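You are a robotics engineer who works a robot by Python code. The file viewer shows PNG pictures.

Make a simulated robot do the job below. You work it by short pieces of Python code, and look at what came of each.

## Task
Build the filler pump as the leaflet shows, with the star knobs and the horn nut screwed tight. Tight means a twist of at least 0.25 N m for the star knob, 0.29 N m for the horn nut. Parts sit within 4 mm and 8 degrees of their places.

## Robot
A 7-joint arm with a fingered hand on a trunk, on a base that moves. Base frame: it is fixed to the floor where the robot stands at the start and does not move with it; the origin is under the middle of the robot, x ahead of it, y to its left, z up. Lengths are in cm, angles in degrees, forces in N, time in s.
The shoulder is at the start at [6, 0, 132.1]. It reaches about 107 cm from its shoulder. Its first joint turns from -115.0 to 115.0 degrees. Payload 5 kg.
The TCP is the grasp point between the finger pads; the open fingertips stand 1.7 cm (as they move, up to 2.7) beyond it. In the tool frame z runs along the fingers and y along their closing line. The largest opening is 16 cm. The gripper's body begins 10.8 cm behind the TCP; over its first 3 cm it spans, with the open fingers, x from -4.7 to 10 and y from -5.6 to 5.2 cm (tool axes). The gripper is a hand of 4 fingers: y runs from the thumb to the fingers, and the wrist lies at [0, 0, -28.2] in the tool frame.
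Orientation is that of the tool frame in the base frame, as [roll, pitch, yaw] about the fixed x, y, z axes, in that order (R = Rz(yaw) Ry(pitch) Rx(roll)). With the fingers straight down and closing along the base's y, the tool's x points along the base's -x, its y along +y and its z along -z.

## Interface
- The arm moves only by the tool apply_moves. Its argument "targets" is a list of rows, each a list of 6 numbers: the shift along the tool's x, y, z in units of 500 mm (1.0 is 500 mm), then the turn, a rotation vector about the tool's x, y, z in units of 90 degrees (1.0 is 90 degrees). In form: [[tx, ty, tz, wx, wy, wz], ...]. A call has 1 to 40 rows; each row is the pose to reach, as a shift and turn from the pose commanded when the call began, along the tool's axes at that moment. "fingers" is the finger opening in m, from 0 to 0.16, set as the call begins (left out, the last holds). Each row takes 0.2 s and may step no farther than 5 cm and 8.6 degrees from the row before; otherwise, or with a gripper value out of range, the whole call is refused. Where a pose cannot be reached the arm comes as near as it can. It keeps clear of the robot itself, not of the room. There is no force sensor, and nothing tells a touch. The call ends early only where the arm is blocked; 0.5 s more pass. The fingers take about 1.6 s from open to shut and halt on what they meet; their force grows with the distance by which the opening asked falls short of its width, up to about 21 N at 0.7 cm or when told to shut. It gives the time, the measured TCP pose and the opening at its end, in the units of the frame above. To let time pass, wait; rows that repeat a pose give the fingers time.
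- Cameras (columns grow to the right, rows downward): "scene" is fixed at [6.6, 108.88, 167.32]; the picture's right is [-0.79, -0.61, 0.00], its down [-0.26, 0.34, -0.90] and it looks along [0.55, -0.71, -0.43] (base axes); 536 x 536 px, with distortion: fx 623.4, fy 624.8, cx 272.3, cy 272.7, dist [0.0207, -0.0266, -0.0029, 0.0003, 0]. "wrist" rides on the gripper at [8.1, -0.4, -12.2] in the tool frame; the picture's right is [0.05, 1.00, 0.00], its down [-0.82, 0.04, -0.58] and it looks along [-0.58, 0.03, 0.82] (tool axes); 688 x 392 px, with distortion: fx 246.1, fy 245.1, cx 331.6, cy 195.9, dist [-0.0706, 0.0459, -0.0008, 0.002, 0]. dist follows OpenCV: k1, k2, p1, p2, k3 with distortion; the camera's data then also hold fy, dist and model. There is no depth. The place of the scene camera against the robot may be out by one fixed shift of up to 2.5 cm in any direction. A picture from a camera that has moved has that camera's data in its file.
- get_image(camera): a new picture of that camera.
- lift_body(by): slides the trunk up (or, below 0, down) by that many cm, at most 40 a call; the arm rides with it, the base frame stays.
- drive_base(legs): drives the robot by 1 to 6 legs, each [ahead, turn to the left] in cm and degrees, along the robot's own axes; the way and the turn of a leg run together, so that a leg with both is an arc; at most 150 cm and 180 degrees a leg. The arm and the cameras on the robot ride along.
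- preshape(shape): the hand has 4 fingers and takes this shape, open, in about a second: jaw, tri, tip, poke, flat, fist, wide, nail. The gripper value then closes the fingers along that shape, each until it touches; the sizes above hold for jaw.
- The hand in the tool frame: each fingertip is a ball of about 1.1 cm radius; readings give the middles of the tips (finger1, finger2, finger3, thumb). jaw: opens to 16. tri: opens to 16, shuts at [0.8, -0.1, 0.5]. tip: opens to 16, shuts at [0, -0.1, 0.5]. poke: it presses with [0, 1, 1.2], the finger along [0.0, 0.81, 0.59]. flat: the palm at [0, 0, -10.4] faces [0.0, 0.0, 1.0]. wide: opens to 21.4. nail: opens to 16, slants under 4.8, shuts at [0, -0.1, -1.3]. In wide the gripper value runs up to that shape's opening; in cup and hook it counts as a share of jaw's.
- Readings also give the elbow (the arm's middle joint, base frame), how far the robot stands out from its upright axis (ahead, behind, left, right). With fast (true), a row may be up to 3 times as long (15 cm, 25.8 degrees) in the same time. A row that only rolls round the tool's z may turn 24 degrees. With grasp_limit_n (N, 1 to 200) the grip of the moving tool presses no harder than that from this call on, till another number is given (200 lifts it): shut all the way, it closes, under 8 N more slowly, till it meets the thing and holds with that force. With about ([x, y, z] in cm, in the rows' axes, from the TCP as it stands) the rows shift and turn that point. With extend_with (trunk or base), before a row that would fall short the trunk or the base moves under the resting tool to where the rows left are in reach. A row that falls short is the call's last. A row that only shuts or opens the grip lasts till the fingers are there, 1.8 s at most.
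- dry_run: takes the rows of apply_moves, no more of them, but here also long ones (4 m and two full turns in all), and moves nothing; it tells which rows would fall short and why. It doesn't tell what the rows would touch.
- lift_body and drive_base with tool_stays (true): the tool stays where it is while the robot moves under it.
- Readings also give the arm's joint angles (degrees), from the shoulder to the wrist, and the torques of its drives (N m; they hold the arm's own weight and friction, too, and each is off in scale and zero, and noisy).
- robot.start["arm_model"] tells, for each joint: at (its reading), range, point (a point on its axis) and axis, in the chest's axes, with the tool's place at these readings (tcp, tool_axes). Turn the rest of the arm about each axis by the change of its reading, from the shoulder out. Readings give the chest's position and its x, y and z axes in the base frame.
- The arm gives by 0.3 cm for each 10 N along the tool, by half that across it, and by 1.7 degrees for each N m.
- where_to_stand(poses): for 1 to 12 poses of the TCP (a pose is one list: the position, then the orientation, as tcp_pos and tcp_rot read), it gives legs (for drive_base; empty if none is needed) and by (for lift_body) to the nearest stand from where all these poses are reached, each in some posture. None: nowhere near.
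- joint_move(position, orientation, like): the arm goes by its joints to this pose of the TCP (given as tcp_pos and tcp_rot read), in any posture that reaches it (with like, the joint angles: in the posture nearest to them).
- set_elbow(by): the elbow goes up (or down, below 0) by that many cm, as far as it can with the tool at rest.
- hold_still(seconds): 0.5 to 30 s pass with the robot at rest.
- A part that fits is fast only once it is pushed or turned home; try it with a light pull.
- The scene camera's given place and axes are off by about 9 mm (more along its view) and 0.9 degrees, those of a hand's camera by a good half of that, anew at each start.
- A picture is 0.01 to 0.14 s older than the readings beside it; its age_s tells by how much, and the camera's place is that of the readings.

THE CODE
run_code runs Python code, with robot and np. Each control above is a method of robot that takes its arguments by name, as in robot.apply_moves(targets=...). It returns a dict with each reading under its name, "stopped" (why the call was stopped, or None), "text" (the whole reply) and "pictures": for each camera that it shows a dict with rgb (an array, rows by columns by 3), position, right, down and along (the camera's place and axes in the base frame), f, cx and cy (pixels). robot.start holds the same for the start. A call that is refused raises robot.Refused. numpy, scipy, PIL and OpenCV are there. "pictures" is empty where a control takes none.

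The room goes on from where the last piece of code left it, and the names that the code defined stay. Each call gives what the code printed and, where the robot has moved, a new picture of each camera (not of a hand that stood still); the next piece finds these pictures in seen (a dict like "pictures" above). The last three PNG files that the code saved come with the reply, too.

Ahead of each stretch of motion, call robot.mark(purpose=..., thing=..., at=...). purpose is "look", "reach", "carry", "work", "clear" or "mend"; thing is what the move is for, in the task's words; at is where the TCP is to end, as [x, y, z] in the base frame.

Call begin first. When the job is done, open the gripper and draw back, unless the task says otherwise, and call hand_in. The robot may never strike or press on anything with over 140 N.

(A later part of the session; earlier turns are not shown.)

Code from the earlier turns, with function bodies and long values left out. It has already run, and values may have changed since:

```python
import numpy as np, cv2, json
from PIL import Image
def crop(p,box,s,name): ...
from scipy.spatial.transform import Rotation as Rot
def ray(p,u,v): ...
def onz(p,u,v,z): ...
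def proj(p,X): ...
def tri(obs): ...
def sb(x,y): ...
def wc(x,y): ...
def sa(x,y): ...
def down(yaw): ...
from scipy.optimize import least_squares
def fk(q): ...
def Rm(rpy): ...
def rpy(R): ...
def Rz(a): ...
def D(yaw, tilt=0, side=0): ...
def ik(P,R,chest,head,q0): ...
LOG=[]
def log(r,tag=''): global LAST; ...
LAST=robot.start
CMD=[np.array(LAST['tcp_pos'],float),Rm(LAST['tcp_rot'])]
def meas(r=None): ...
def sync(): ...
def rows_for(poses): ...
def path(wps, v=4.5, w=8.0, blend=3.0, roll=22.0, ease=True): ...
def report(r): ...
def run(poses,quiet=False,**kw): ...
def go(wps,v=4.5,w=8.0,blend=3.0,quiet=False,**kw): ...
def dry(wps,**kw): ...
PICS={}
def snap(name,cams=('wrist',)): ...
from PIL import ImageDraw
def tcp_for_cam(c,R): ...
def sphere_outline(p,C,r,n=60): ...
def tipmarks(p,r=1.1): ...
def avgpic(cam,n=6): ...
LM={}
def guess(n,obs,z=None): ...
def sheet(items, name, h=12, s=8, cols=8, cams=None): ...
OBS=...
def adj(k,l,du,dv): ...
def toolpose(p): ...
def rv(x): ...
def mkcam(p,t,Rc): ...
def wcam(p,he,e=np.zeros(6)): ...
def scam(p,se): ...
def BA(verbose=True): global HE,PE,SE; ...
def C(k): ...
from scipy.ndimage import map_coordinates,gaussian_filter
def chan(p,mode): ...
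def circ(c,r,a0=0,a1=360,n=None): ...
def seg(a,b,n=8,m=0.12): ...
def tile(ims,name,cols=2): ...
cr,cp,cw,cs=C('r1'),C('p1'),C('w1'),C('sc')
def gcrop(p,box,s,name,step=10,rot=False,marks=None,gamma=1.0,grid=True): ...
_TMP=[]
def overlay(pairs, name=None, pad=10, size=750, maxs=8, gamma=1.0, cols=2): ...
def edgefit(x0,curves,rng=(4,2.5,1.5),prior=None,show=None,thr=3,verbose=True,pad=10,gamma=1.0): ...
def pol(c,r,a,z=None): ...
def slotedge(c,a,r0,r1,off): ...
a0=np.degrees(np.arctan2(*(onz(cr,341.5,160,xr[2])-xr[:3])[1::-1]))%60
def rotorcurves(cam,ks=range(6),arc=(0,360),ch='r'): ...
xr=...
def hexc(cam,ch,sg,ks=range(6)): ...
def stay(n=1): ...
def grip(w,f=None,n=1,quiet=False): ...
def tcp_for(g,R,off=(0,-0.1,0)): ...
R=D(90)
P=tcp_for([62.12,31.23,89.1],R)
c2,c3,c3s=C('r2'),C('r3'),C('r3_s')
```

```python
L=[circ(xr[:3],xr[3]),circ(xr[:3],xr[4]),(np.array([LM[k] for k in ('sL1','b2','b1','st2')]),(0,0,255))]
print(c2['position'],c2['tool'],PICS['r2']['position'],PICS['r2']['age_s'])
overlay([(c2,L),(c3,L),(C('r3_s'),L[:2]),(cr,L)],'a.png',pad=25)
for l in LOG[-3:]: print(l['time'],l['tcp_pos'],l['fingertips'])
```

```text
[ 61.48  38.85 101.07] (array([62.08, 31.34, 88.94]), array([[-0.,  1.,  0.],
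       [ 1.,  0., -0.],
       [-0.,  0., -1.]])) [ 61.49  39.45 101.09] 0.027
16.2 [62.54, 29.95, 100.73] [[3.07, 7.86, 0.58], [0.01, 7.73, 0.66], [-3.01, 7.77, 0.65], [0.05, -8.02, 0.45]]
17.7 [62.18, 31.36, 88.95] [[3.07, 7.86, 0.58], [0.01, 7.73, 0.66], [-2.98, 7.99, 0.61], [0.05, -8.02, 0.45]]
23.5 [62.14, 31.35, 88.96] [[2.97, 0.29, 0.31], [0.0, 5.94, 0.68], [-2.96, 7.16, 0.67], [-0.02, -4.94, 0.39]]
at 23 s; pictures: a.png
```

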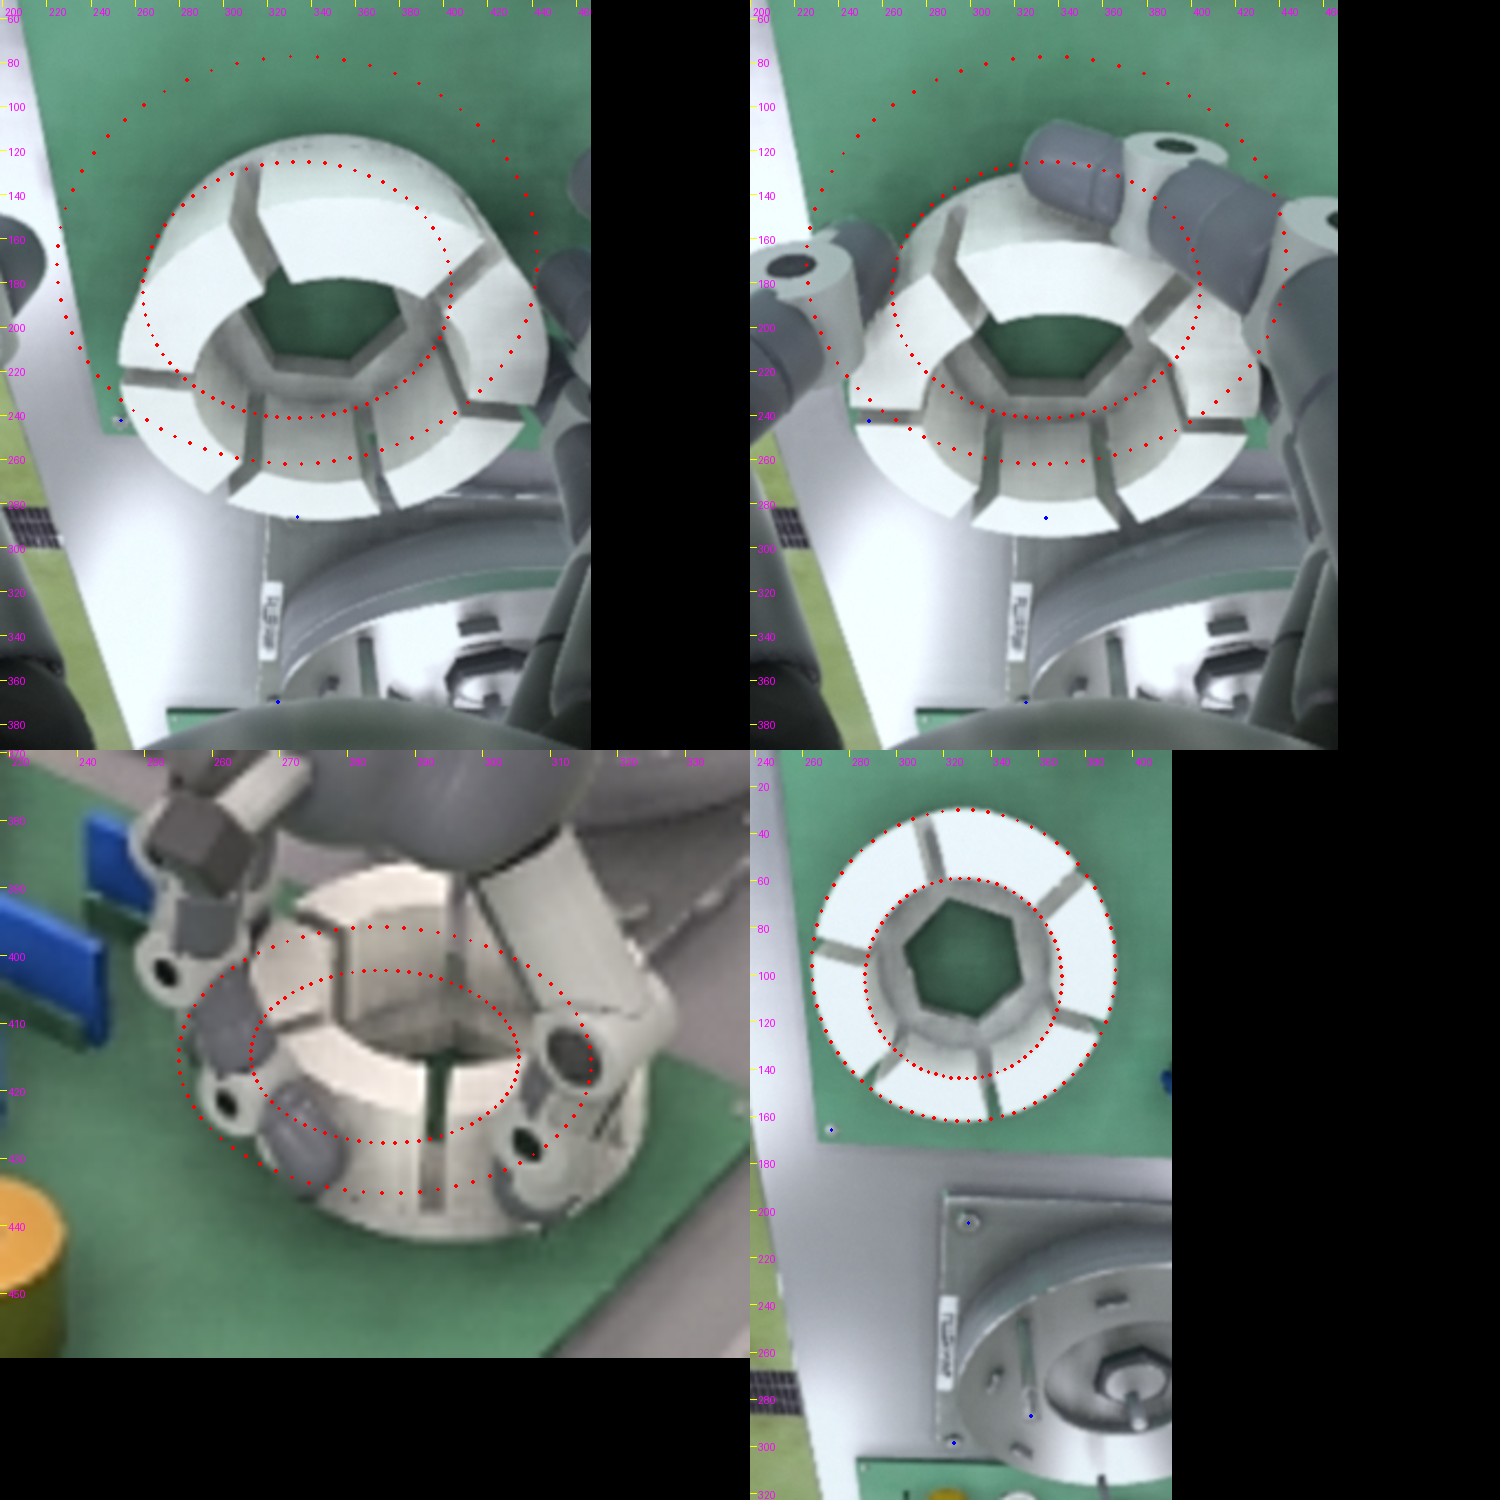

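```python
c3['mask']=np.zeros((392,688),bool);c3['mask'][:200,360:]=True;c3['mask'][:225,:255]=True
x3=edgefit([62.6,27.3,90.06,5.815,3.782,62,.658],rotorcurves(c3),prior=[2,2,.01,.01,.01,10,.01],rng=(7,4,2,1.5),show='a.png')
def jac(q):
    p,R,_=fk(q);J=[]
    for i in range(7):
        d=np.array(q,float);d[i]+=.01;p2,R2,_=fk(d);J.append(np.r_[(p2-p)/30,Rot.from_matrix(R2@R.T).as_rotvec()]/np.radians(.01))
    return np.array(J).T
for nm,P in dict(rotor=[62.5,27.3,89],pump=[74.7,6.3,92],pumphi=[74.7,6.3,104],v6=[76.5,50.7,89],gasket=[91,50.5,88]).items():
    for zc in (132,122,112,102):
        q,e=ik(P,D(90),np.array([15.6,19.7,zc]),-.55,np.array([0,40,0,100,0,50,-20.]));print(nm,zc,q.round(0),round(e,2),np.linalg.svd(jac(q))[1][-1].round(2))
cs1=C('w1_s')
for u,v in ((450,350),(452,385),(500,290),(500,415)):
    o,d=ray(cs1,u,v);print([(o+d*(y-o[1])/d[1]) for y in (10,19.7,30,40)])
gcrop(cs1,(400,190,536,450),4,'b.png',20)
```

```text
fit [62.617, 27.301, 90.063, 5.886, 3.849, 60.804, 0.688] n [52, 58, 0, 1, 6, 6, 6, 6, 6, 6, 6, 6, 6, 6] med 0.11
rotor 132 [-11.  47.  -0. 123.  -3.  11.   8.] 0.0 0.36
rotor 122 [-11.  32.   0. 127.  -6.  24.   5.] 0.0 0.33
rotor 112 [-11.  19.  -0. 127. -10.  40.   0.] 0.0 0.34
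rotor 102 [-11.   8.   0. 123. -15.  58.  -5.] 0.0 0.41
pump 132 [ 14.  52.   0. 100.  -8.  33. -22.] 0.0 0.38
pump 122 [ 14.  40.   0. 103. -11.  43. -25.] 0.0 0.39
pump 112 [ 14.  30.   0. 102. -15.  56. -29.] 0.0 0.39
pump 102 [ 14.  23.  -0.  97. -20.  71. -34.] 0.0 0.38
pumphi 132 [ 14.  38.  -0. 103. -12.  46. -26.] 0.0 0.39
pumphi 122 [ 14.  28.   0. 101. -16.  59. -30.] 0.0 0.39
pumphi 112 [ 14.  22.   0.  95. -21.  74. -35.] 0.0 0.38
pumphi 102 [ 14.  18.  -0.  86. -27.  91. -41.] 0.0 0.35
v6 132 [-30.  63.   0.  80. -11.  43.  18.] 0.0 0.33
v6 122 [-30.  52.   0.  84. -14.  51.  16.] 0.0 0.34
v6 112 [-30.  43.   0.  84. -17.  62.  13.] 0.0 0.34
v6 102 [-30.  36.  -0.  80. -21.  75.   8.] 0.0 0.33
gasket 132 [-25.  88.  -0.  28. -21.  76.   3.] 0.0 0.1
gasket 122 [-25.  75.   0.  39. -22.  78.   2.] 0.0 0.16
gasket 112 [-25.  67.   0.  40. -26.  87.  -2.] 0.0 0.16
gasket 102 [-25.  64.  -0.  31. -32. 103.  -8.] 0.0 0.11
[array([ 39.67,  10.  , 102.38]), array([ 36.52,  19.7 , 108.68]), array([ 33.17,  30.  , 115.37]), array([ 29.92,  40.  , 121.86])]
[array([38.28, 10.  , 95.01]), array([ 35.26,  19.7 , 102.03]), array([ 32.06,  30.  , 109.49]), array([ 28.95,  40.  , 116.73])]
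[array([ 32.76,  10.  , 117.2 ]), array([ 30.28,  19.7 , 122.04]), array([ 27.66,  30.  , 127.19]), array([ 25.1 ,  40.  , 132.18])]
[array([28.7 , 10.  , 92.49]), array([26.62, 19.7 , 99.76]), array([ 24.41,  30.  , 107.48]), array([ 22.27,  40.  , 114.97])]
at 23 s; pictures: a.png, b.png
```

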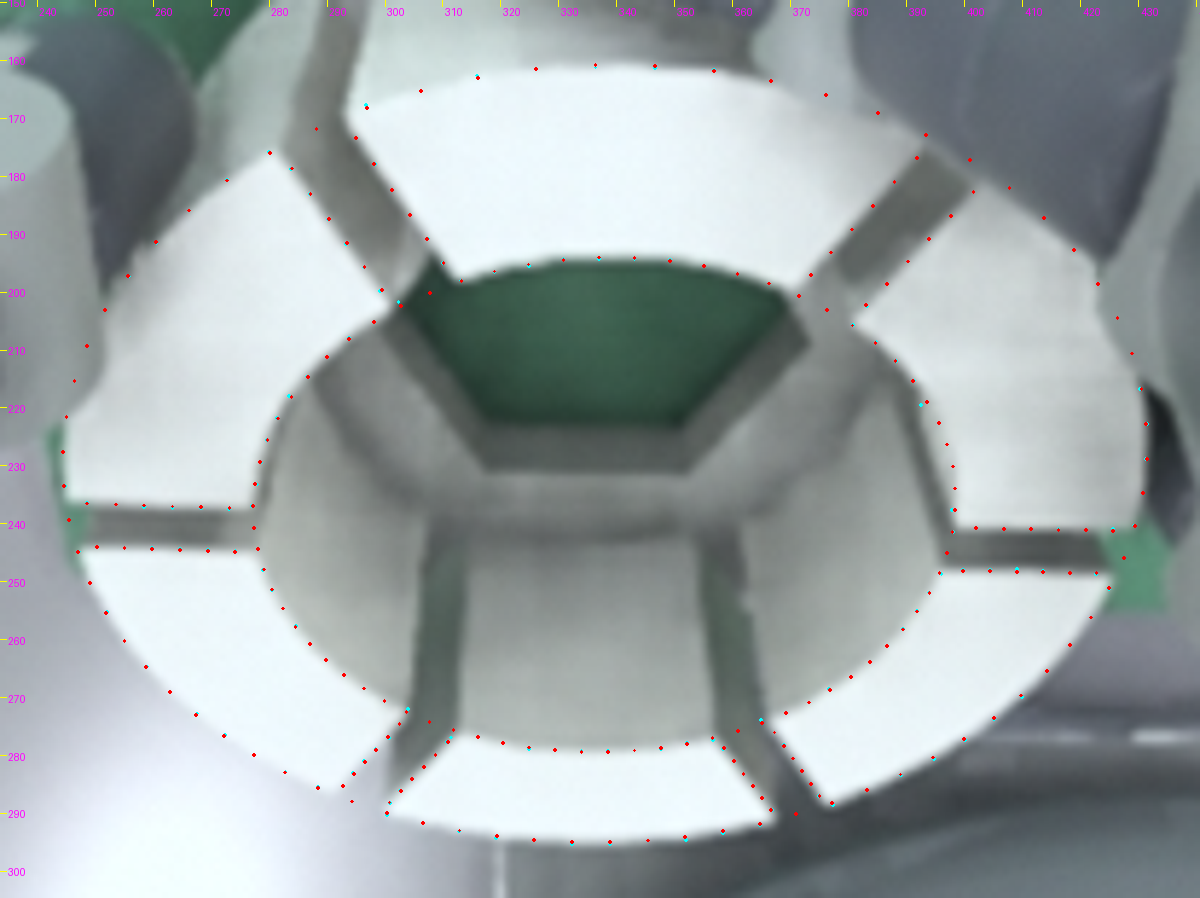

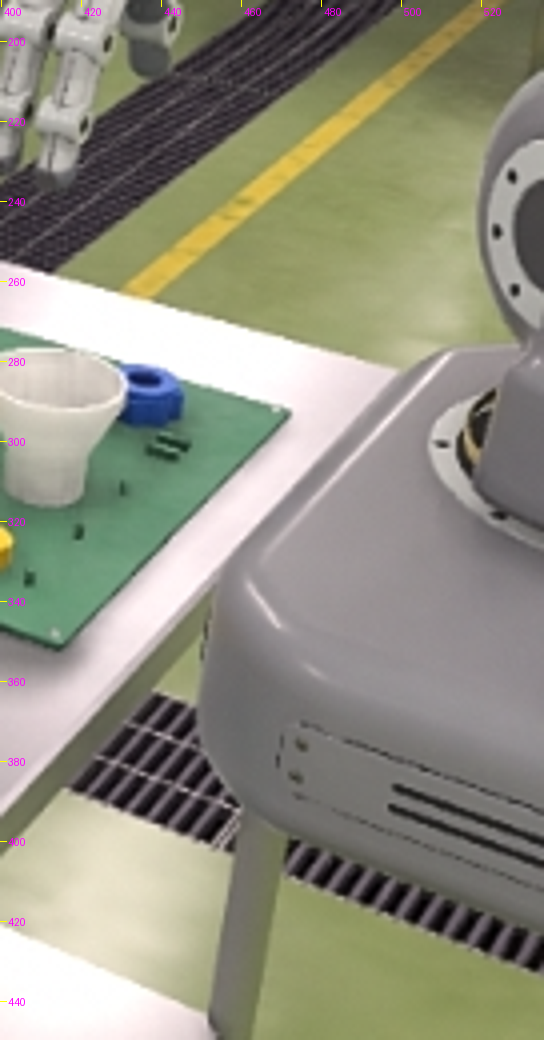

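```python
robot.mark(purpose="mend",thing="rotor (centre the grip)",at=[62.6,27.3,89.1])
grip(15.5)
r=log(robot.lift_body(by=-22,tool_stays=True));report(r);print(r['text'])
p=snap('r4',('wrist','scene'))
```

```text
t 25.3 tcp [62.17 31.34 88.99] rot [179.9   0.2  90.1] err [-0.05  0.11 -0.11] [-0.2 -0.1  0.1] w 15.55 stop None
   q [-29.  49. -13. 122.  40.  16. -28.] tq [  0.52 -26.28  -1.88  -4.73  -0.37  -0.09  -0.01] chest [15.62, 19.69, 132.07]
   tips [[2.97, 8.77, 0.62], [-0.09, 8.89, 0.56], [-3.02, 9.08, 0.67], [-0.01, -9.08, 0.43]]
t 29.0 tcp [62.06 31.37 89.04] rot [179.9   0.2  90.1] err [-0.16  0.14 -0.06] [-0.2 -0.1  0.1] w 15.46 stop None
   q [-52.  21. -39. 126.   9.  46. -14.] tq [  0.89 -18.7   -2.39  -9.9   -0.29  -0.23  -0.04] chest [15.67, 19.53, 110.29]
time: 29.0
tcp_pos: [62.06, 31.37, 89.04]
tcp_rot: [179.9, 0.2, 90.1]
gripper_width: 15.46
shape: jaw
fingertips: [[2.97, 8.77, 0.62], [-0.02, 8.82, 0.6], [-2.96, 8.81, 0.63], [0.07, -9.12, 0.35]]
joint angles: [-52.0, 21.4, -39.3, 125.8, 9.2, 45.6, -14.5]
joint torques: [0.89, -18.7, -2.39, -9.9, -0.29, -0.23, -0.04]
elbow: [34.35, 31.05, 145.34]
trunk travel left (down, up): [-71.0, 28.0]
robot x, y, heading: [15.48, 19.67, -0.5]
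stands out: [56.4, 30.2, 34.5, 34.5]
chest position: [15.67, 19.53, 110.29]
chest axes: [[1.0, -0.0094, 0.0], [0.0094, 1.0, -0.0001], [0.0, 0.0001, 1.0]]
at 29 s; pictures: scene, wrist
```

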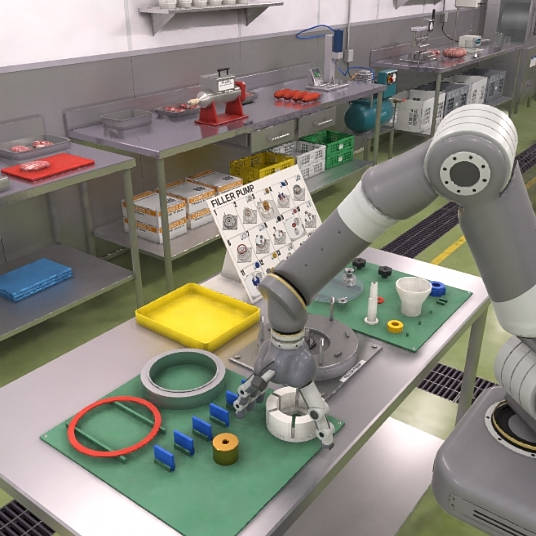

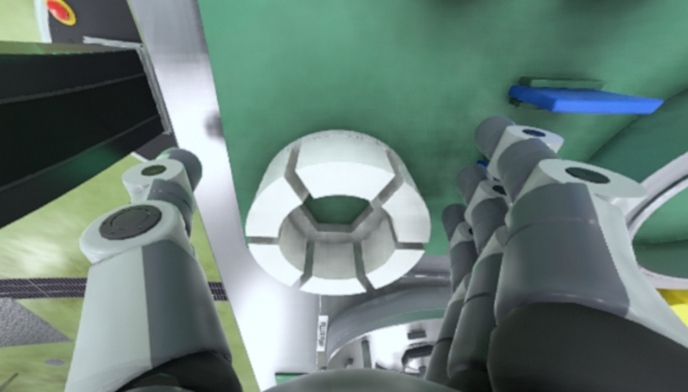

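```python
c4=C('r4')
x4=edgefit(x3,rotorcurves(c4),prior=[2,2,.3,.3,.3,10,.1],rng=(3,2,1.5))
x4=edgefit([*x3[:2],90.06,5.815,3.782,60.8,.67],rotorcurves(c4),prior=[2,2,1,.001,.001,10,.1],rng=(3,2,1.5))
# vane tops
print(tri([(cr,420.5,157),(cs,*sa(918,226))]),tri([(cr,461,157.5),(cs,*sa(851,199))]))
print(tri([(cr,434,108.7),(cs,*sa(857,273))]),tri([(cr,480,111),(cs,*sa(788,243))]))
gcrop(cr,(400,20,520,180),6,'a.png',10)
gcrop(cs,(145,370,275,480),9,'b.png',10)
```

```text
fit [62.605, 27.247, 90.054, 5.872, 3.838, 59.962, 0.689] n [64, 60, 6, 6, 6, 6, 6, 6, 6, 6, 6, 6, 6, 6] med 0.1
fit [62.593, 27.361, 90.163, 5.815, 3.799, 59.965, 0.683] n [64, 60, 6, 6, 6, 6, 6, 6, 6, 6, 6, 6, 6, 6] med 0.11
(array([72.38, 26.15, 89.16]), [0.06372372757425783, 0.0637237275742549]) (array([76.89, 26.23, 88.97]), [0.03057477412445585, 0.030574774124436495])
(array([72.2 , 31.37, 89.44]), [0.045024069586892465, 0.0450240695869004]) (array([76.79, 31.39, 89.25]), [0.012147561966566052, 0.012147561966555363])
at 29 s; pictures: a.png, b.png
```

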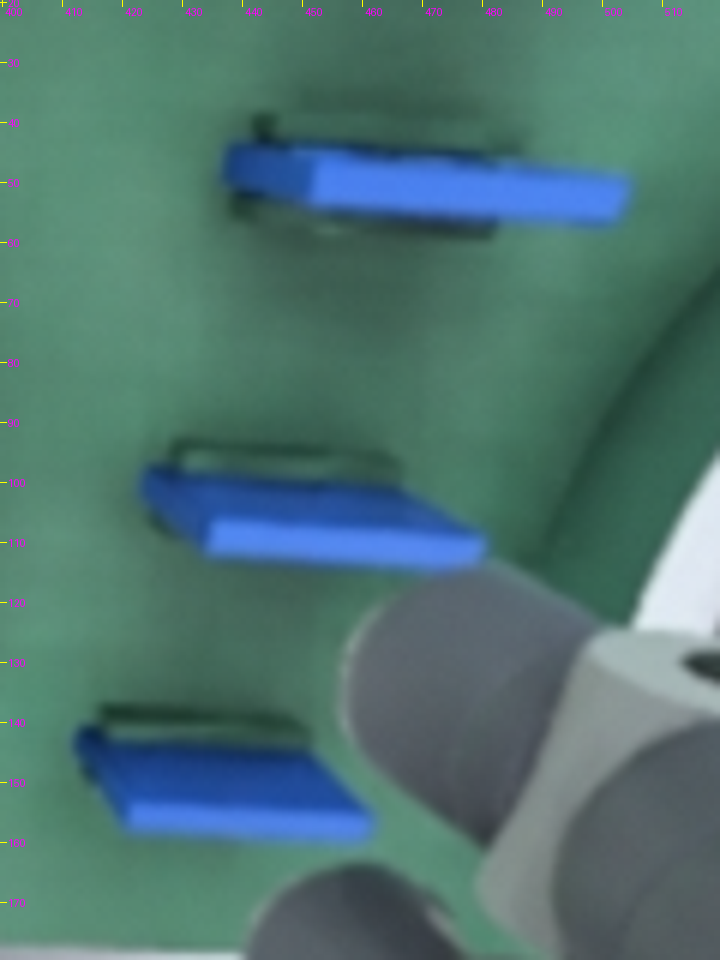

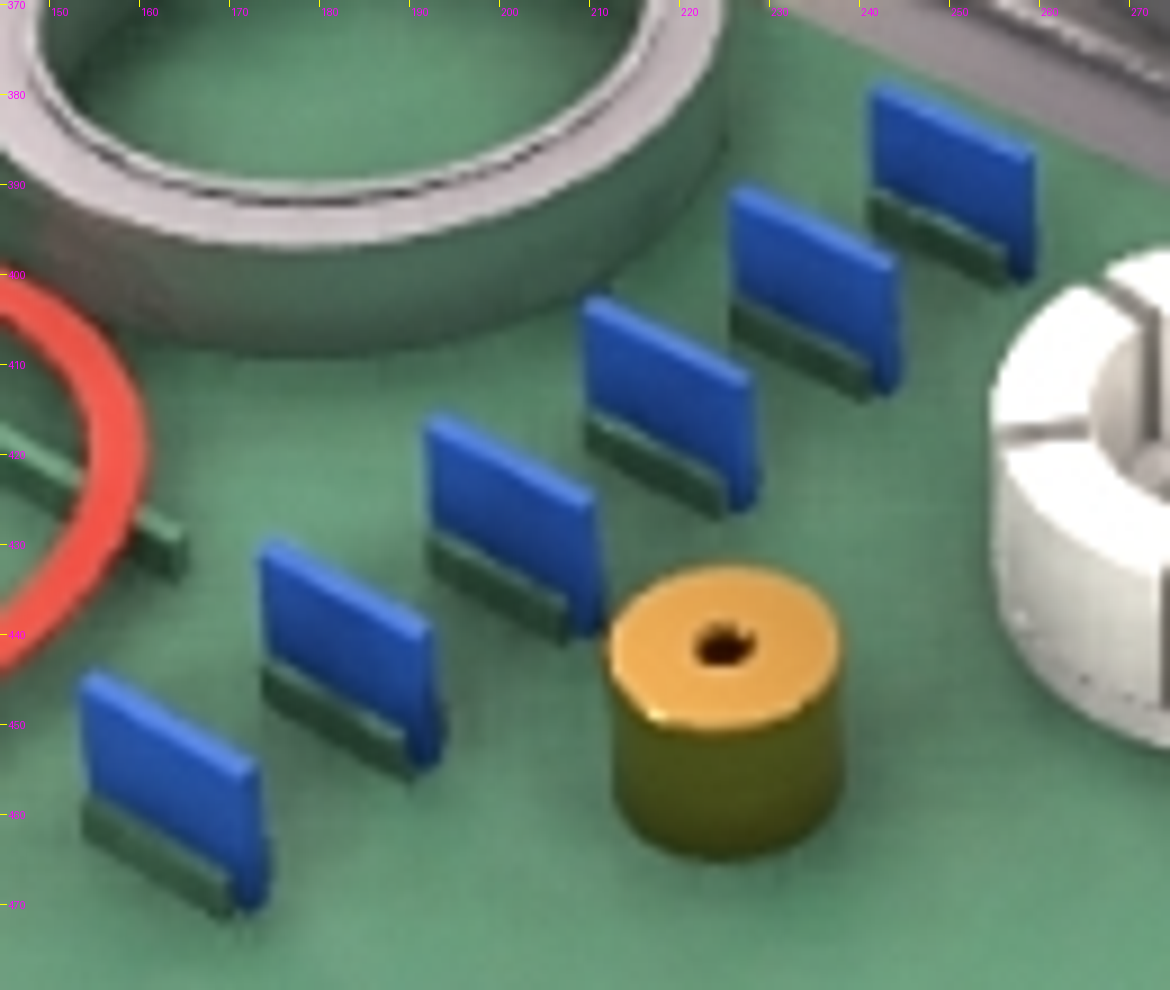

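```python
def intool(c,X): t,R=c['tool'];return R.T@(np.array(X)-t)
for nm,a,b in (('th1',(218,172.5),(306.5,428)),('th2',(131,222),(313.3,414.5)),('f1',(393,118),(261.8,421.8)),('f2',(476.5,154),(252.8,402.4))):
    X,e=tri([(c3,*a),(c3s,*b)]);print(nm,intool(c3,X),e)
def onplane_tool(c,u,v,x):
    o,d=ray(c,u,v);t,R=c['tool'];o=R.T@(o-t);d=R.T@d;return o+d*(x-o[0])/d[0]
for k,th,f in (('r2',[(166.5,170),(118,226)],[(525,131.5),(597,177)]),('r4',[(152,170),(130,222)],[(535,132.5),(588,175)]),('p1',[(156,169),(142,219)],[(534,132),(580,173)])):
    print(k,PICS[k]['tips'][3],[onplane_tool(C(k),*a,1.3) for a in th],PICS[k]['tips'][0],[onplane_tool(C(k),*a,4.25) for a in f])
gcrop(C('r4_s'),(200,320,360,470),7,'a.png',10)
gcrop(C('p1_s'),(250,180,370,320),7,'b.png',10)
```

```text
th1 [ 1.27 -5.69 -1.78] [0.04632982740468976, 0.04632982740469209]
th2 [ 1.54 -7.2  -5.82] [0.05746789496645453, 0.0574678949664479]
f1 [ 4.07  2.54 -0.93] [0.005467282689656331, 0.0054672826896331695]
f2 [ 4.1   4.67 -4.5 ] [0.037148281605356506, 0.03714828160535299]
r2 [0.05, -8.02, 0.45] [array([ 1.3 , -8.18, -1.9 ]), array([ 1.3 , -7.71, -5.88])] [3.07, 7.86, 0.58] [array([ 4.25,  7.97, -2.21]), array([ 4.25,  7.45, -6.08])]
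r4 [0.07, -9.12, 0.35] [array([ 1.3 , -8.85, -1.96]), array([ 1.3 , -7.45, -5.66])] [2.97, 8.77, 0.62] [array([ 4.25,  8.37, -2.28]), array([ 4.25,  7.3 , -5.98])]
p1 [0.04, -9.22, 0.41] [array([ 1.3 , -8.72, -1.85]), array([ 1.3 , -7.14, -5.47])] [2.99, 8.97, 0.62] [array([ 4.25,  8.37, -2.22]), array([ 4.25,  7.16, -5.87])]
at 29 s; pictures: a.png, b.png
```

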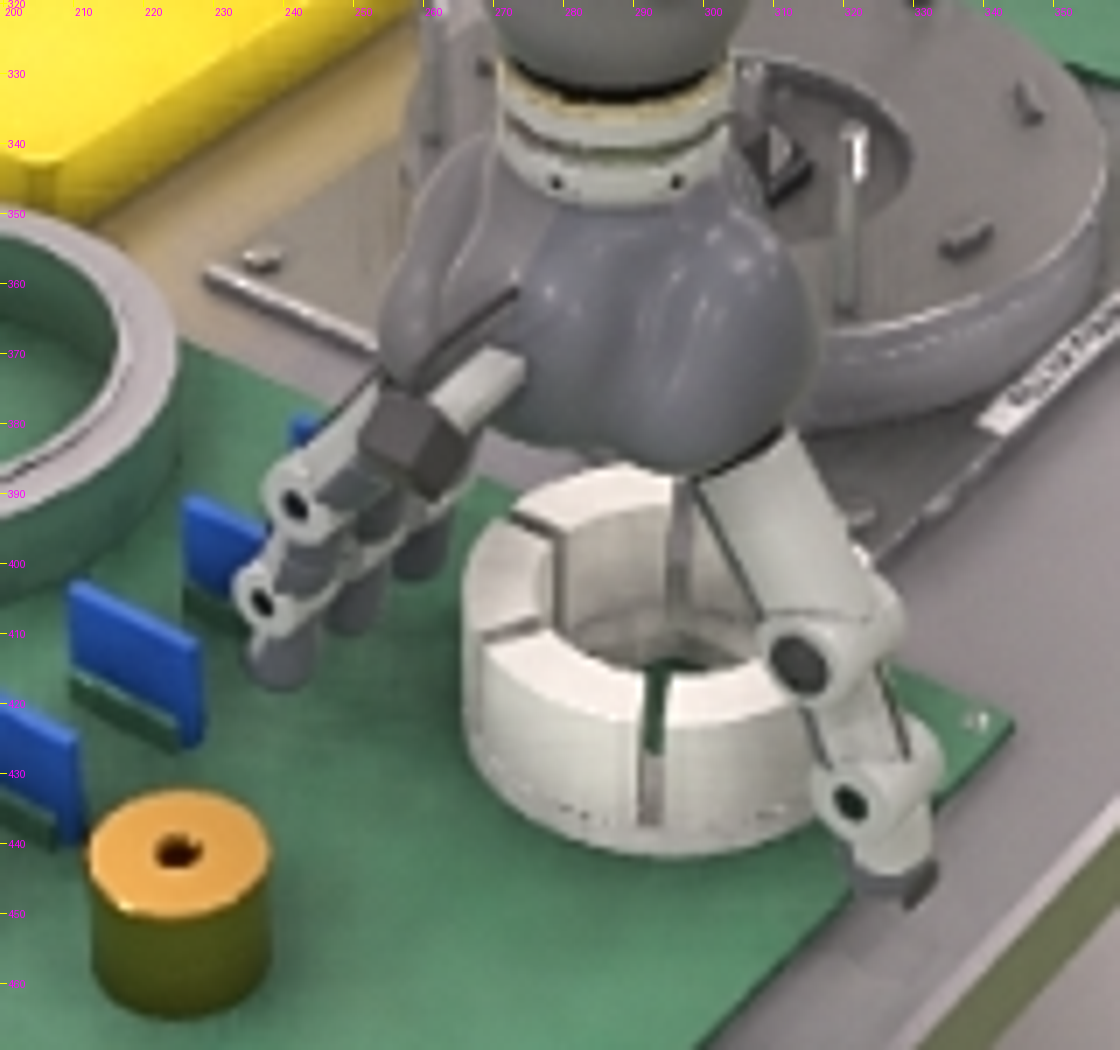

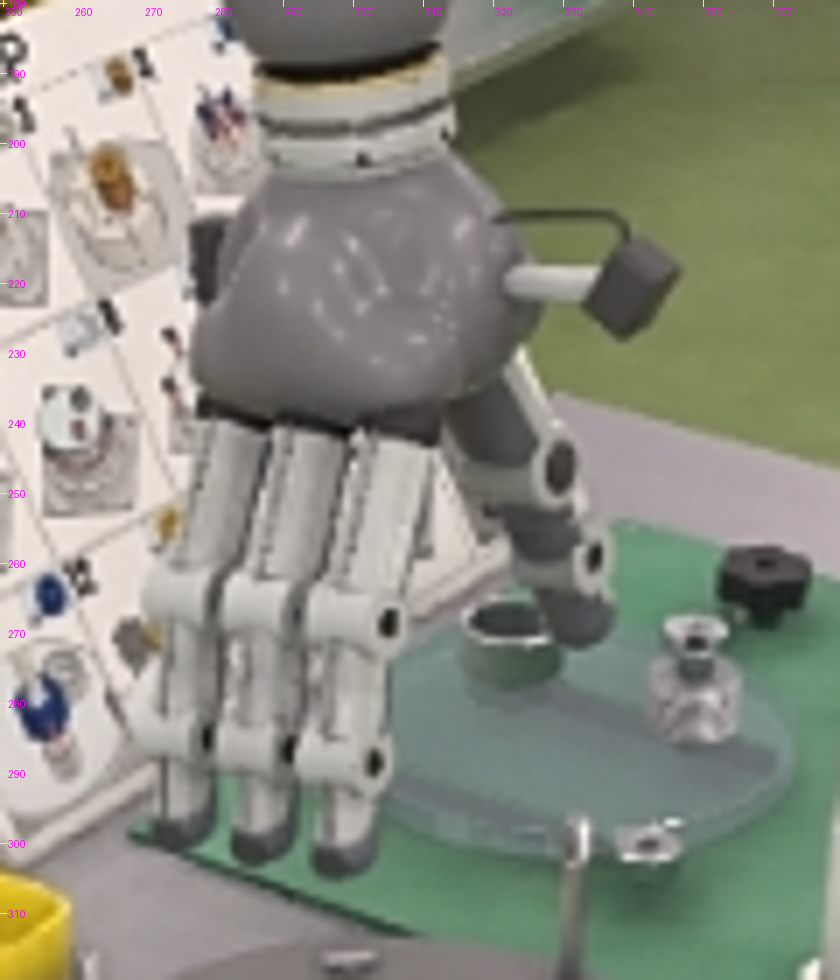

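```python
R=D(97);P=tcp_for([62.6,27.3,89.1],R)
robot.mark(purpose="mend",thing="rotor (centre the grip)",at=P.tolist())
go([(P,R)],v=1.0,w=2,blend=1,fingers=0.132)
snap('r5');c5=C('r5')
x5=edgefit([62.6,27.3,90.12,5.815,3.79,60,.68],rotorcurves(c5),prior=[2,2,1,.001,.001,10,.1],rng=(5,3,1.5))
print(intool(c5,x5[:3]),LAST['fingertips'])
```

```text
t 30.5 tcp [62.51 27.5  89.  ] rot [179.9  -0.1  97.2] err [-0.19  0.19 -0.1 ] [ 0.11 -0.09  0.2 ] w 13.26 stop None
   q [-45.  20. -38. 126.   8.  45. -26.] tq [  0.78 -18.54  -2.57  -9.99  -0.4   -0.03   0.  ] chest [15.67, 19.53, 110.3]
fit [62.593, 27.311, 90.137, 5.815, 3.806, 60.014, 0.684] n [67, 64, 6, 6, 6, 6, 6, 6, 6, 6, 6, 6, 6, 6] med 0.13
[-0.16  0.07 -1.22] [[3.03, 7.58, 0.78], [-0.02, 7.61, 0.65], [-3.03, 7.43, 0.67], [-0.01, -7.7, 0.43]]
at 30 s; pictures: scene, wrist
```

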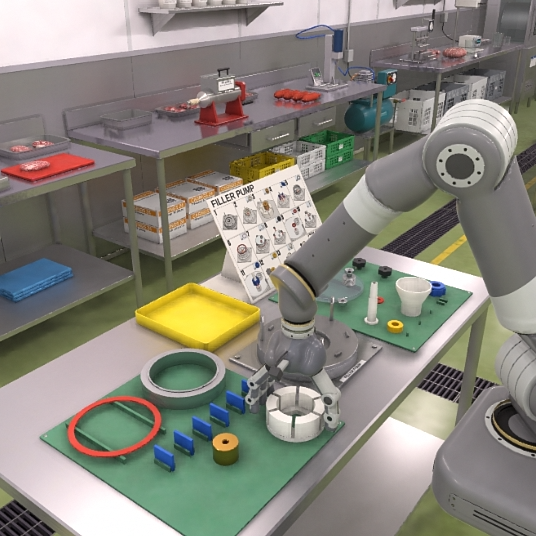

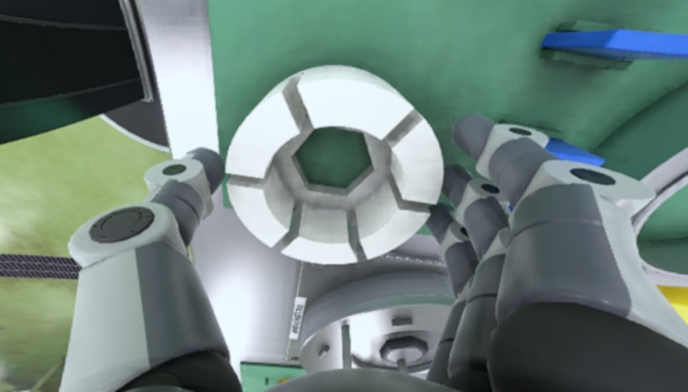

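```python
def resync(g=0.6,ps=None):
    # pull the tracked command toward the readings (free air only)
    t,R=toolpose(ps) if ps is not None else meas()
    CMD[0]=CMD[0]+g*(t-CMD[0]);CMD[1]=Rot.from_rotvec(g*Rot.from_matrix(R@CMD[1].T).as_rotvec()).as_matrix()@CMD[1]
resync(0.8,PICS['r5'])
robot.mark(purpose="reach",thing="rotor",at=CMD[0].tolist())
grip(9.6,20)
snap('r6');c6=C('r6')
x6=edgefit(x5,rotorcurves(c6),prior=[2,2,1,.001,.001,10,.1],rng=(5,3,1.5))
print(intool(c6,x6[:3]))
```

```text
t 31.6 tcp [62.51 27.49 88.97] rot [180.   -0.2  97.1] err [-0.04  0.06  0.02] [ 0.11  0.05 -0.03] w 10.71 stop None
   q [-45.  20. -38. 126.   8.  45. -26.] tq [  0.18 -19.6   -2.52  -9.83  -0.28  -0.21   0.05] chest [15.68, 19.53, 110.3]
   tips [[3.02, 5.95, 0.7], [-0.01, 6.59, 0.65], [-3.08, 5.99, 0.63], [0.03, -6.83, 0.52]]
fit [62.501, 27.318, 90.125, 5.815, 3.806, 59.939, 0.682] n [65, 63, 6, 6, 6, 6, 6, 6, 6, 6, 6, 6, 6, 6] med 0.11
[-0.14 -0.02 -1.24]
at 32 s; pictures: scene, wrist
```

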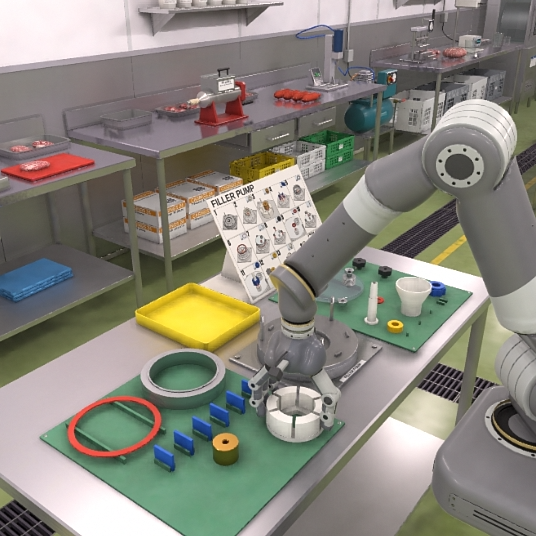

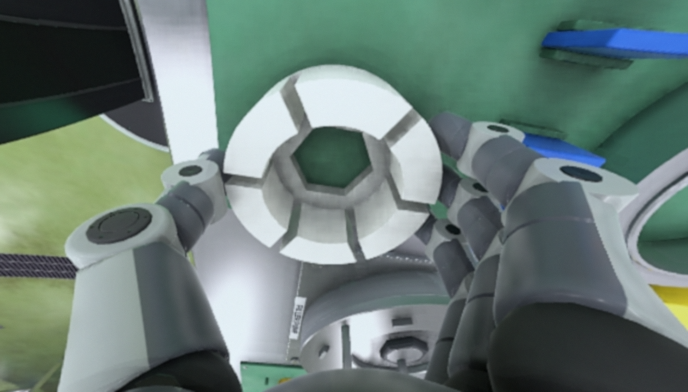

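```python
PC=np.array([74.67,6.33,89.28])
R=D(67.2);P=tcp_for([*PC[:2],99.7],R,(-0.1,-0.02,-1.24))
robot.mark(purpose="carry",thing="rotor",at=[P[0],P[1],91.8])
p0=CMD[0].copy()
go([(p0+[0,0,5],CMD[1]),(p0+[1,-2,13.5],D(93)),([P[0],P[1],102.5],R),(P,R)],v=3.0,w=6,blend=4)
snap('r7',('wrist','scene'));c7=C('r7')
t,Rt=c7['tool'];g=t+Rt@intool(c6,x6[:3])
x7=edgefit([*g,5.815,3.806,30,.68],rotorcurves(c7),prior=[2,2,1,.001,.001,10,.1],rng=(5,3,1.5),show='a.png')
print(intool(c7,x7[:3]),LAST['fingertips'])
```

```text
t 35.1 tcp [74.62  6.44 98.38] rot [179.9   0.2  67.3] err [-0.11  0.03 -0.08] [-0.22 -0.01  0.1 ] w 10.1 stop None
   q [-23.  32. -48.  98.   6.  73. -32.] tq [ -0.1  -25.82  -6.11 -12.84  -0.38  -0.21   0.04] chest [15.62, 19.53, 110.12]
fit [74.504, 6.287, 99.592, 5.815, 3.807, 30.052, 0.684] n [55, 62, 6, 6, 6, 6, 6, 6, 6, 6, 6, 6, 6, 6] med 0.19
[-0.12 -0.07 -1.27] [[3.02, 5.73, 0.52], [-0.12, 6.51, 0.57], [-3.01, 5.97, 0.59], [-0.06, -6.79, 0.37]]
at 35 s; pictures: scene, wrist, a.png
```

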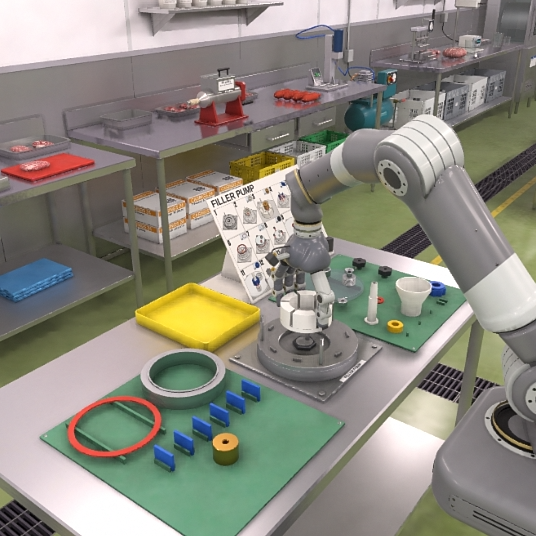

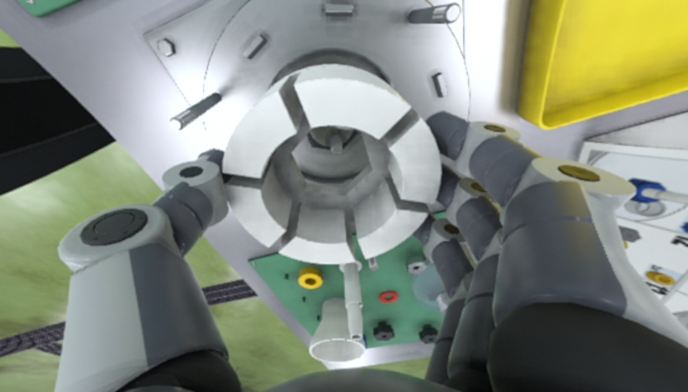

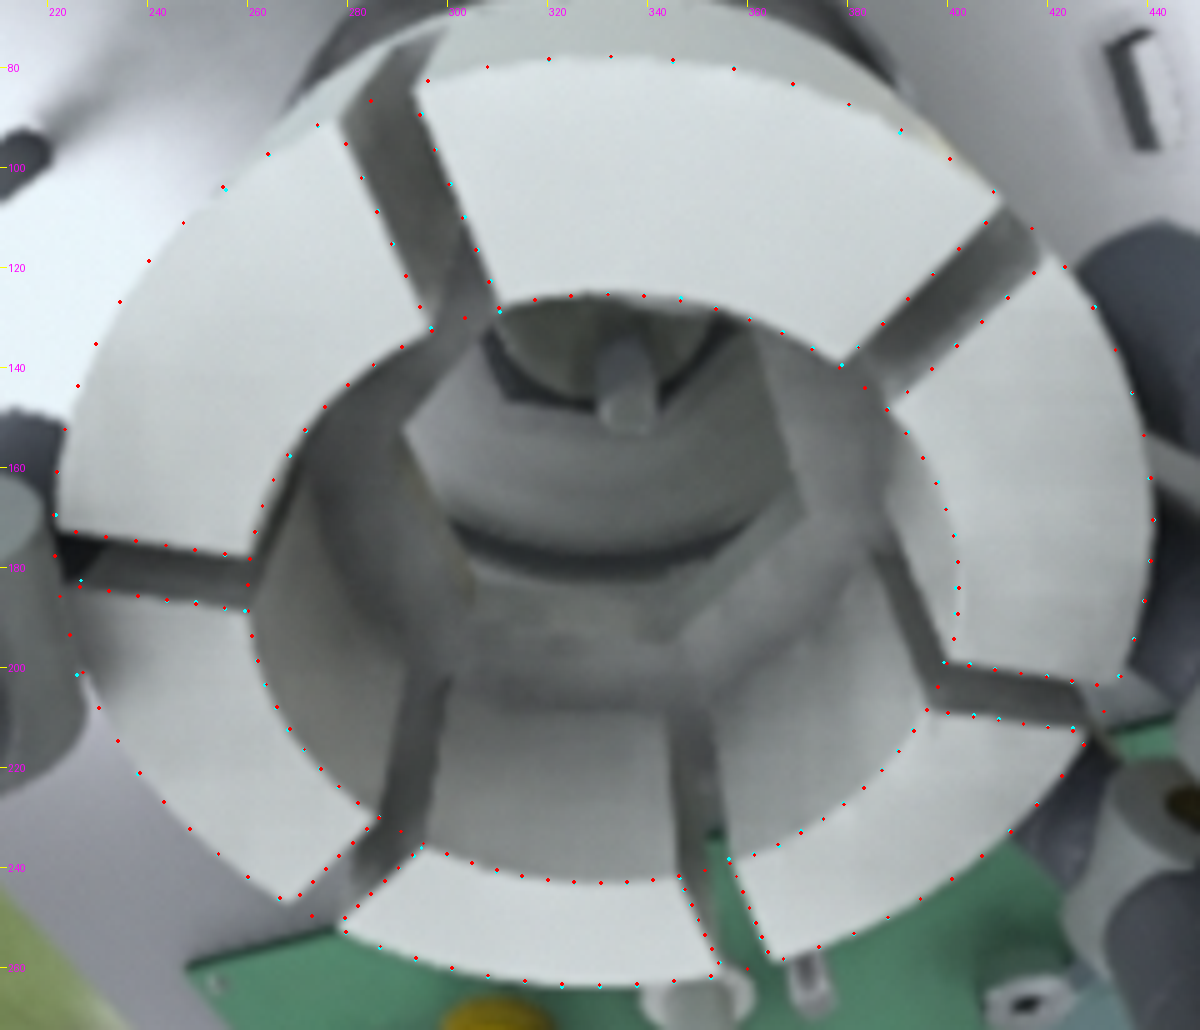

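```python
def predsheet(keys,name,names=None,h=12,s=8,cols=7):
    it=[]
    for k in keys:
        c=C(k)
        for l in (names[k] if isinstance(names,dict) else (names or LM)):
            X=LM[l]
            if (X-c['position'])@c['along']<3: continue
            u,v=proj(c,X)[0];d=X-c['position']
            if 2<u<686 and 2<v<390 and abs(d@c['right'])/(d@c['along'])<1.7: it.append((k,l,u,v))
    sheet(it,name,h,s,cols);return {(k,l):(u,v) for k,l,u,v in it}
PR=predsheet(['r7','r5','r4'],'a.png',{'r7':['b2','st2','st3','pin','sL1','sR2','yelT','seal','lugA','hornT'],'r5':['b1','st2','sR2','b2'],'r4':['b1','sR2']},10,10)
```

```text
at 35 s; pictures: a.png
```

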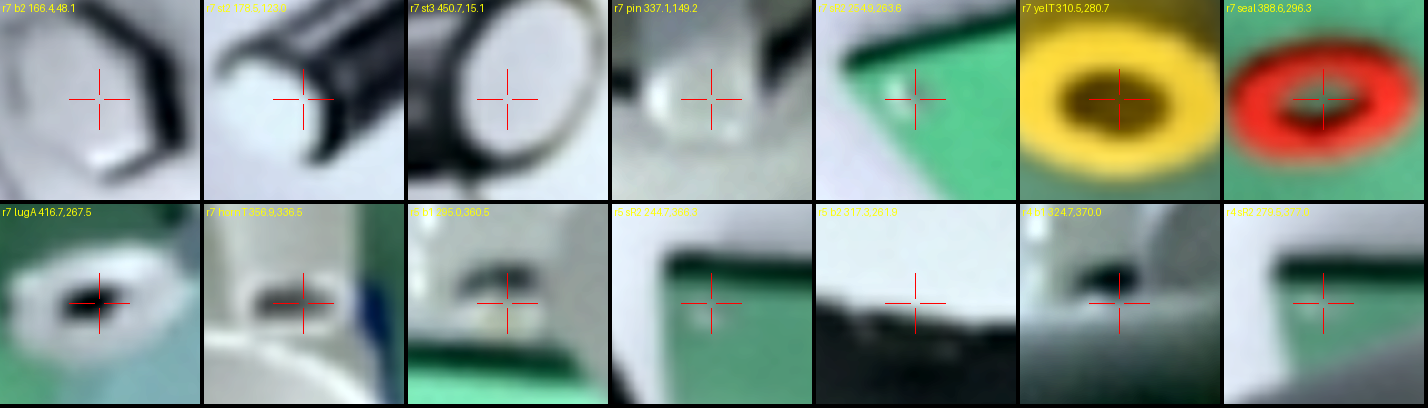

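```python
def addobs(d):
    for kl,(du,dv) in d.items(): u,v=PR[kl];OBS[kl]=(u+du,v+dv)
addobs({('r7','b2'):(-1.2,-1.5),('r7','st2'):(-3.5,1.5),('r7','st3'):(1.8,-2.2),('r7','pin'):(-1.3,.5),('r7','sR2'):(-1,-.1),('r7','yelT'):(-.5,.45),('r7','seal'):(-.2,.3),('r7','lugA'):(-.95,.15),('r7','hornT'):(-1.25,0),
('r5','b1'):(-.45,1.),('r5','sR2'):(-.35,1.),('r4','sR2'):(-.6,.2)})
OBS[('r2','sL1')]=(253,242)
BA()
cr,cp,cw,cs,c7=C('r1'),C('p1'),C('w1'),C('sc'),C('r7')
xb=edgefit([74.67,6.33,89.28,1.98],[(c,lambda x:circ(x[:3],x[3]),'lum',-1) for c in (cp,cr,cw,cs)],rng=(3,1.5))
xp=edgefit([74.67,6.3,89.2,5.92],[(c,lambda x:circ(x[:3],x[3]),'lum',1) for c in (cp,cr,cw,cs)],rng=(3,1.5))
xp7=edgefit(xp,[(c7,lambda x:circ(x[:3],x[3],25,110),'lum',1),(c7,lambda x:circ(x[:3],x[3],225,265),'lum',1)],prior=[1,1,.001,.001],rng=(3,1.5),show='a.png')
x7=edgefit(x7,rotorcurves(c7),prior=[2,2,1,.001,.001,10,.1],rng=(3,1.5));print(intool(c7,x7[:3]))
```

```text
HE [-0.62 -0.11  0.09 -0.39 -0.1  -0.38] +- [0.06 0.06 0.18 0.08 0.08 0.08]
SE [ 0.95 -0.04 -0.61  0.32  0.4  -0.86] +- [0.33 0.3  0.43 0.12 0.13 0.11]
rms 0.2964723153364935 [(('w1', 'st2'), [1.1, 0.2]), (('w1', 'st1'), [-0.5, 1.1]), (('w1', 'st3'), [0.2, 1.2])]
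lA [-0.01  0.   -0.    0.    0.   -0.  ]
lB [-0.   -0.03  0.05  0.02 -0.02 -0.01]
p1 [-0.02  0.01 -0.02  0.01 -0.05  0.03]
r1 [-0.02  0.    0.02  0.02 -0.02 -0.04]
r2 [-0.01 -0.02  0.02 -0.01  0.    0.  ]
r4 [ 0.01 -0.   -0.    0.01 -0.    0.02]
r5 [ 0.    0.02 -0.04  0.05 -0.   -0.  ]
r7 [ 0.01  0.   -0.06 -0.02  0.03  0.03]
w0 [0.02 0.01 0.   0.01 0.   0.  ]
w1 [ 0.01  0.    0.04 -0.01  0.03 -0.  ]
b1 [63.17 -6.29 86.11]
b2 [63.18 16.75 86.11]
b3 [86.31 16.73 86.11]
b4 [86.21 -6.35 86.11]
camT [67.32 42.93 89.1 ]
hornT [ 69.62 -16.82  96.57]
lfBL [99.68 -5.73 85.53]
lfBR [ 99.67 -47.79  85.51]
lfTL [114.87  -5.64 111.51]
lugA [ 79.11 -18.08  87.85]
lugB [ 87.08 -35.37  87.82]
lugC [ 95.27 -18.15  87.78]
pin [74.64  5.16 91.7 ]
sL1 [55.52 22.17 85.52]
sR1 [ 55.52 -46.8   85.52]
sR2 [ 55.49 -11.66  85.53]
sR3 [ 97.3  -11.75  85.52]
sR4 [ 97.27 -46.93  85.52]
seal [ 73.5  -27.46  85.78]
st1 [74.66 -5.34 95.78]
st2 [66.5  11.98 95.79]
st3 [82.78 11.96 95.78]
yelT [ 62.97 -16.77  87.04]
fit [74.675, 6.392, 89.343, 1.977] n [72, 68, 72, 68] med 0.17
fit [74.65, 6.336, 89.237, 5.912] n [72, 72, 72, 70] med 0.28
fit [74.697, 6.515, 89.237, 5.912] n [15, 2] med 0.16
fit [74.57, 6.271, 99.499, 5.814, 3.807, 30.079, 0.683] n [55, 62, 6, 6, 6, 6, 6, 6, 6, 6, 6, 6, 6, 6] med 0.21
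[-0.12 -0.02 -1.24]
at 35 s; pictures: a.png
```

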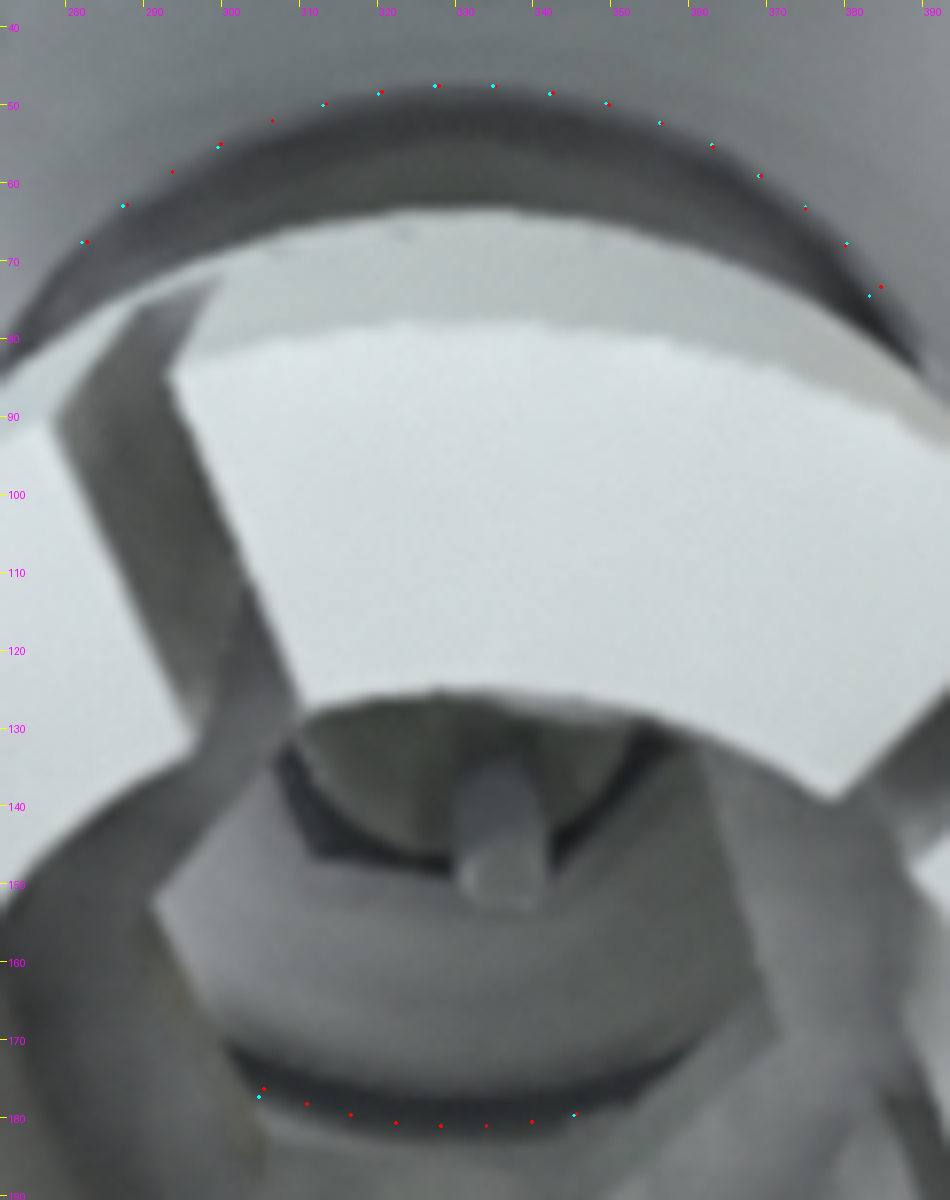

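```python
PC=np.array([74.67,6.38,89.33])
d=np.r_[PC[:2]-x7[:2],0]
P=CMD[0]+d;P2=P+[0,0,94.6-x7[2]]
robot.mark(purpose="carry",thing="rotor",at=[P[0],P[1],91.8])
go([(P+[0,0,-1.5],CMD[1]),(P2,CMD[1])],v=1.2,blend=1)
snap('r8',('wrist','scene'));c8=C('r8')
t,Rt=c8['tool'];g=t+Rt@intool(c7,x7[:3])
x8=edgefit([*g,5.815,3.806,30,.68],rotorcurves(c8),prior=[2,2,1,.001,.001,10,.1],rng=(3,1.5))
overlay([(c8,[circ(PC,6.03),circ(x8[:3]-[0,0,4.6],5.8),(np.array([LM[k] for k in('pin','st2','st3')]),(0,0,255))]),(C('r8_s'),[circ(PC,6.03),circ(x8[:3],5.8)])],'a.png',pad=15)
```

```text
t 36.5 tcp [74.86  6.46 93.55] rot [180.    0.2  67.3] err [ 0.03 -0.06 -0.01] [-0.18  0.08  0.1 ] w 10.1 stop None
   q [-22.  35. -46. 100.  11.  67. -32.] tq [  0.52 -26.68  -6.23 -12.07  -0.3   -0.21   0.01] chest [15.64, 19.54, 110.12]
fit [74.77, 6.357, 94.737, 5.815, 3.806, 30.083, 0.684] n [56, 66, 6, 6, 6, 6, 6, 6, 6, 6, 6, 6, 6, 6] med 0.21
at 36 s; pictures: scene, wrist, a.png
```

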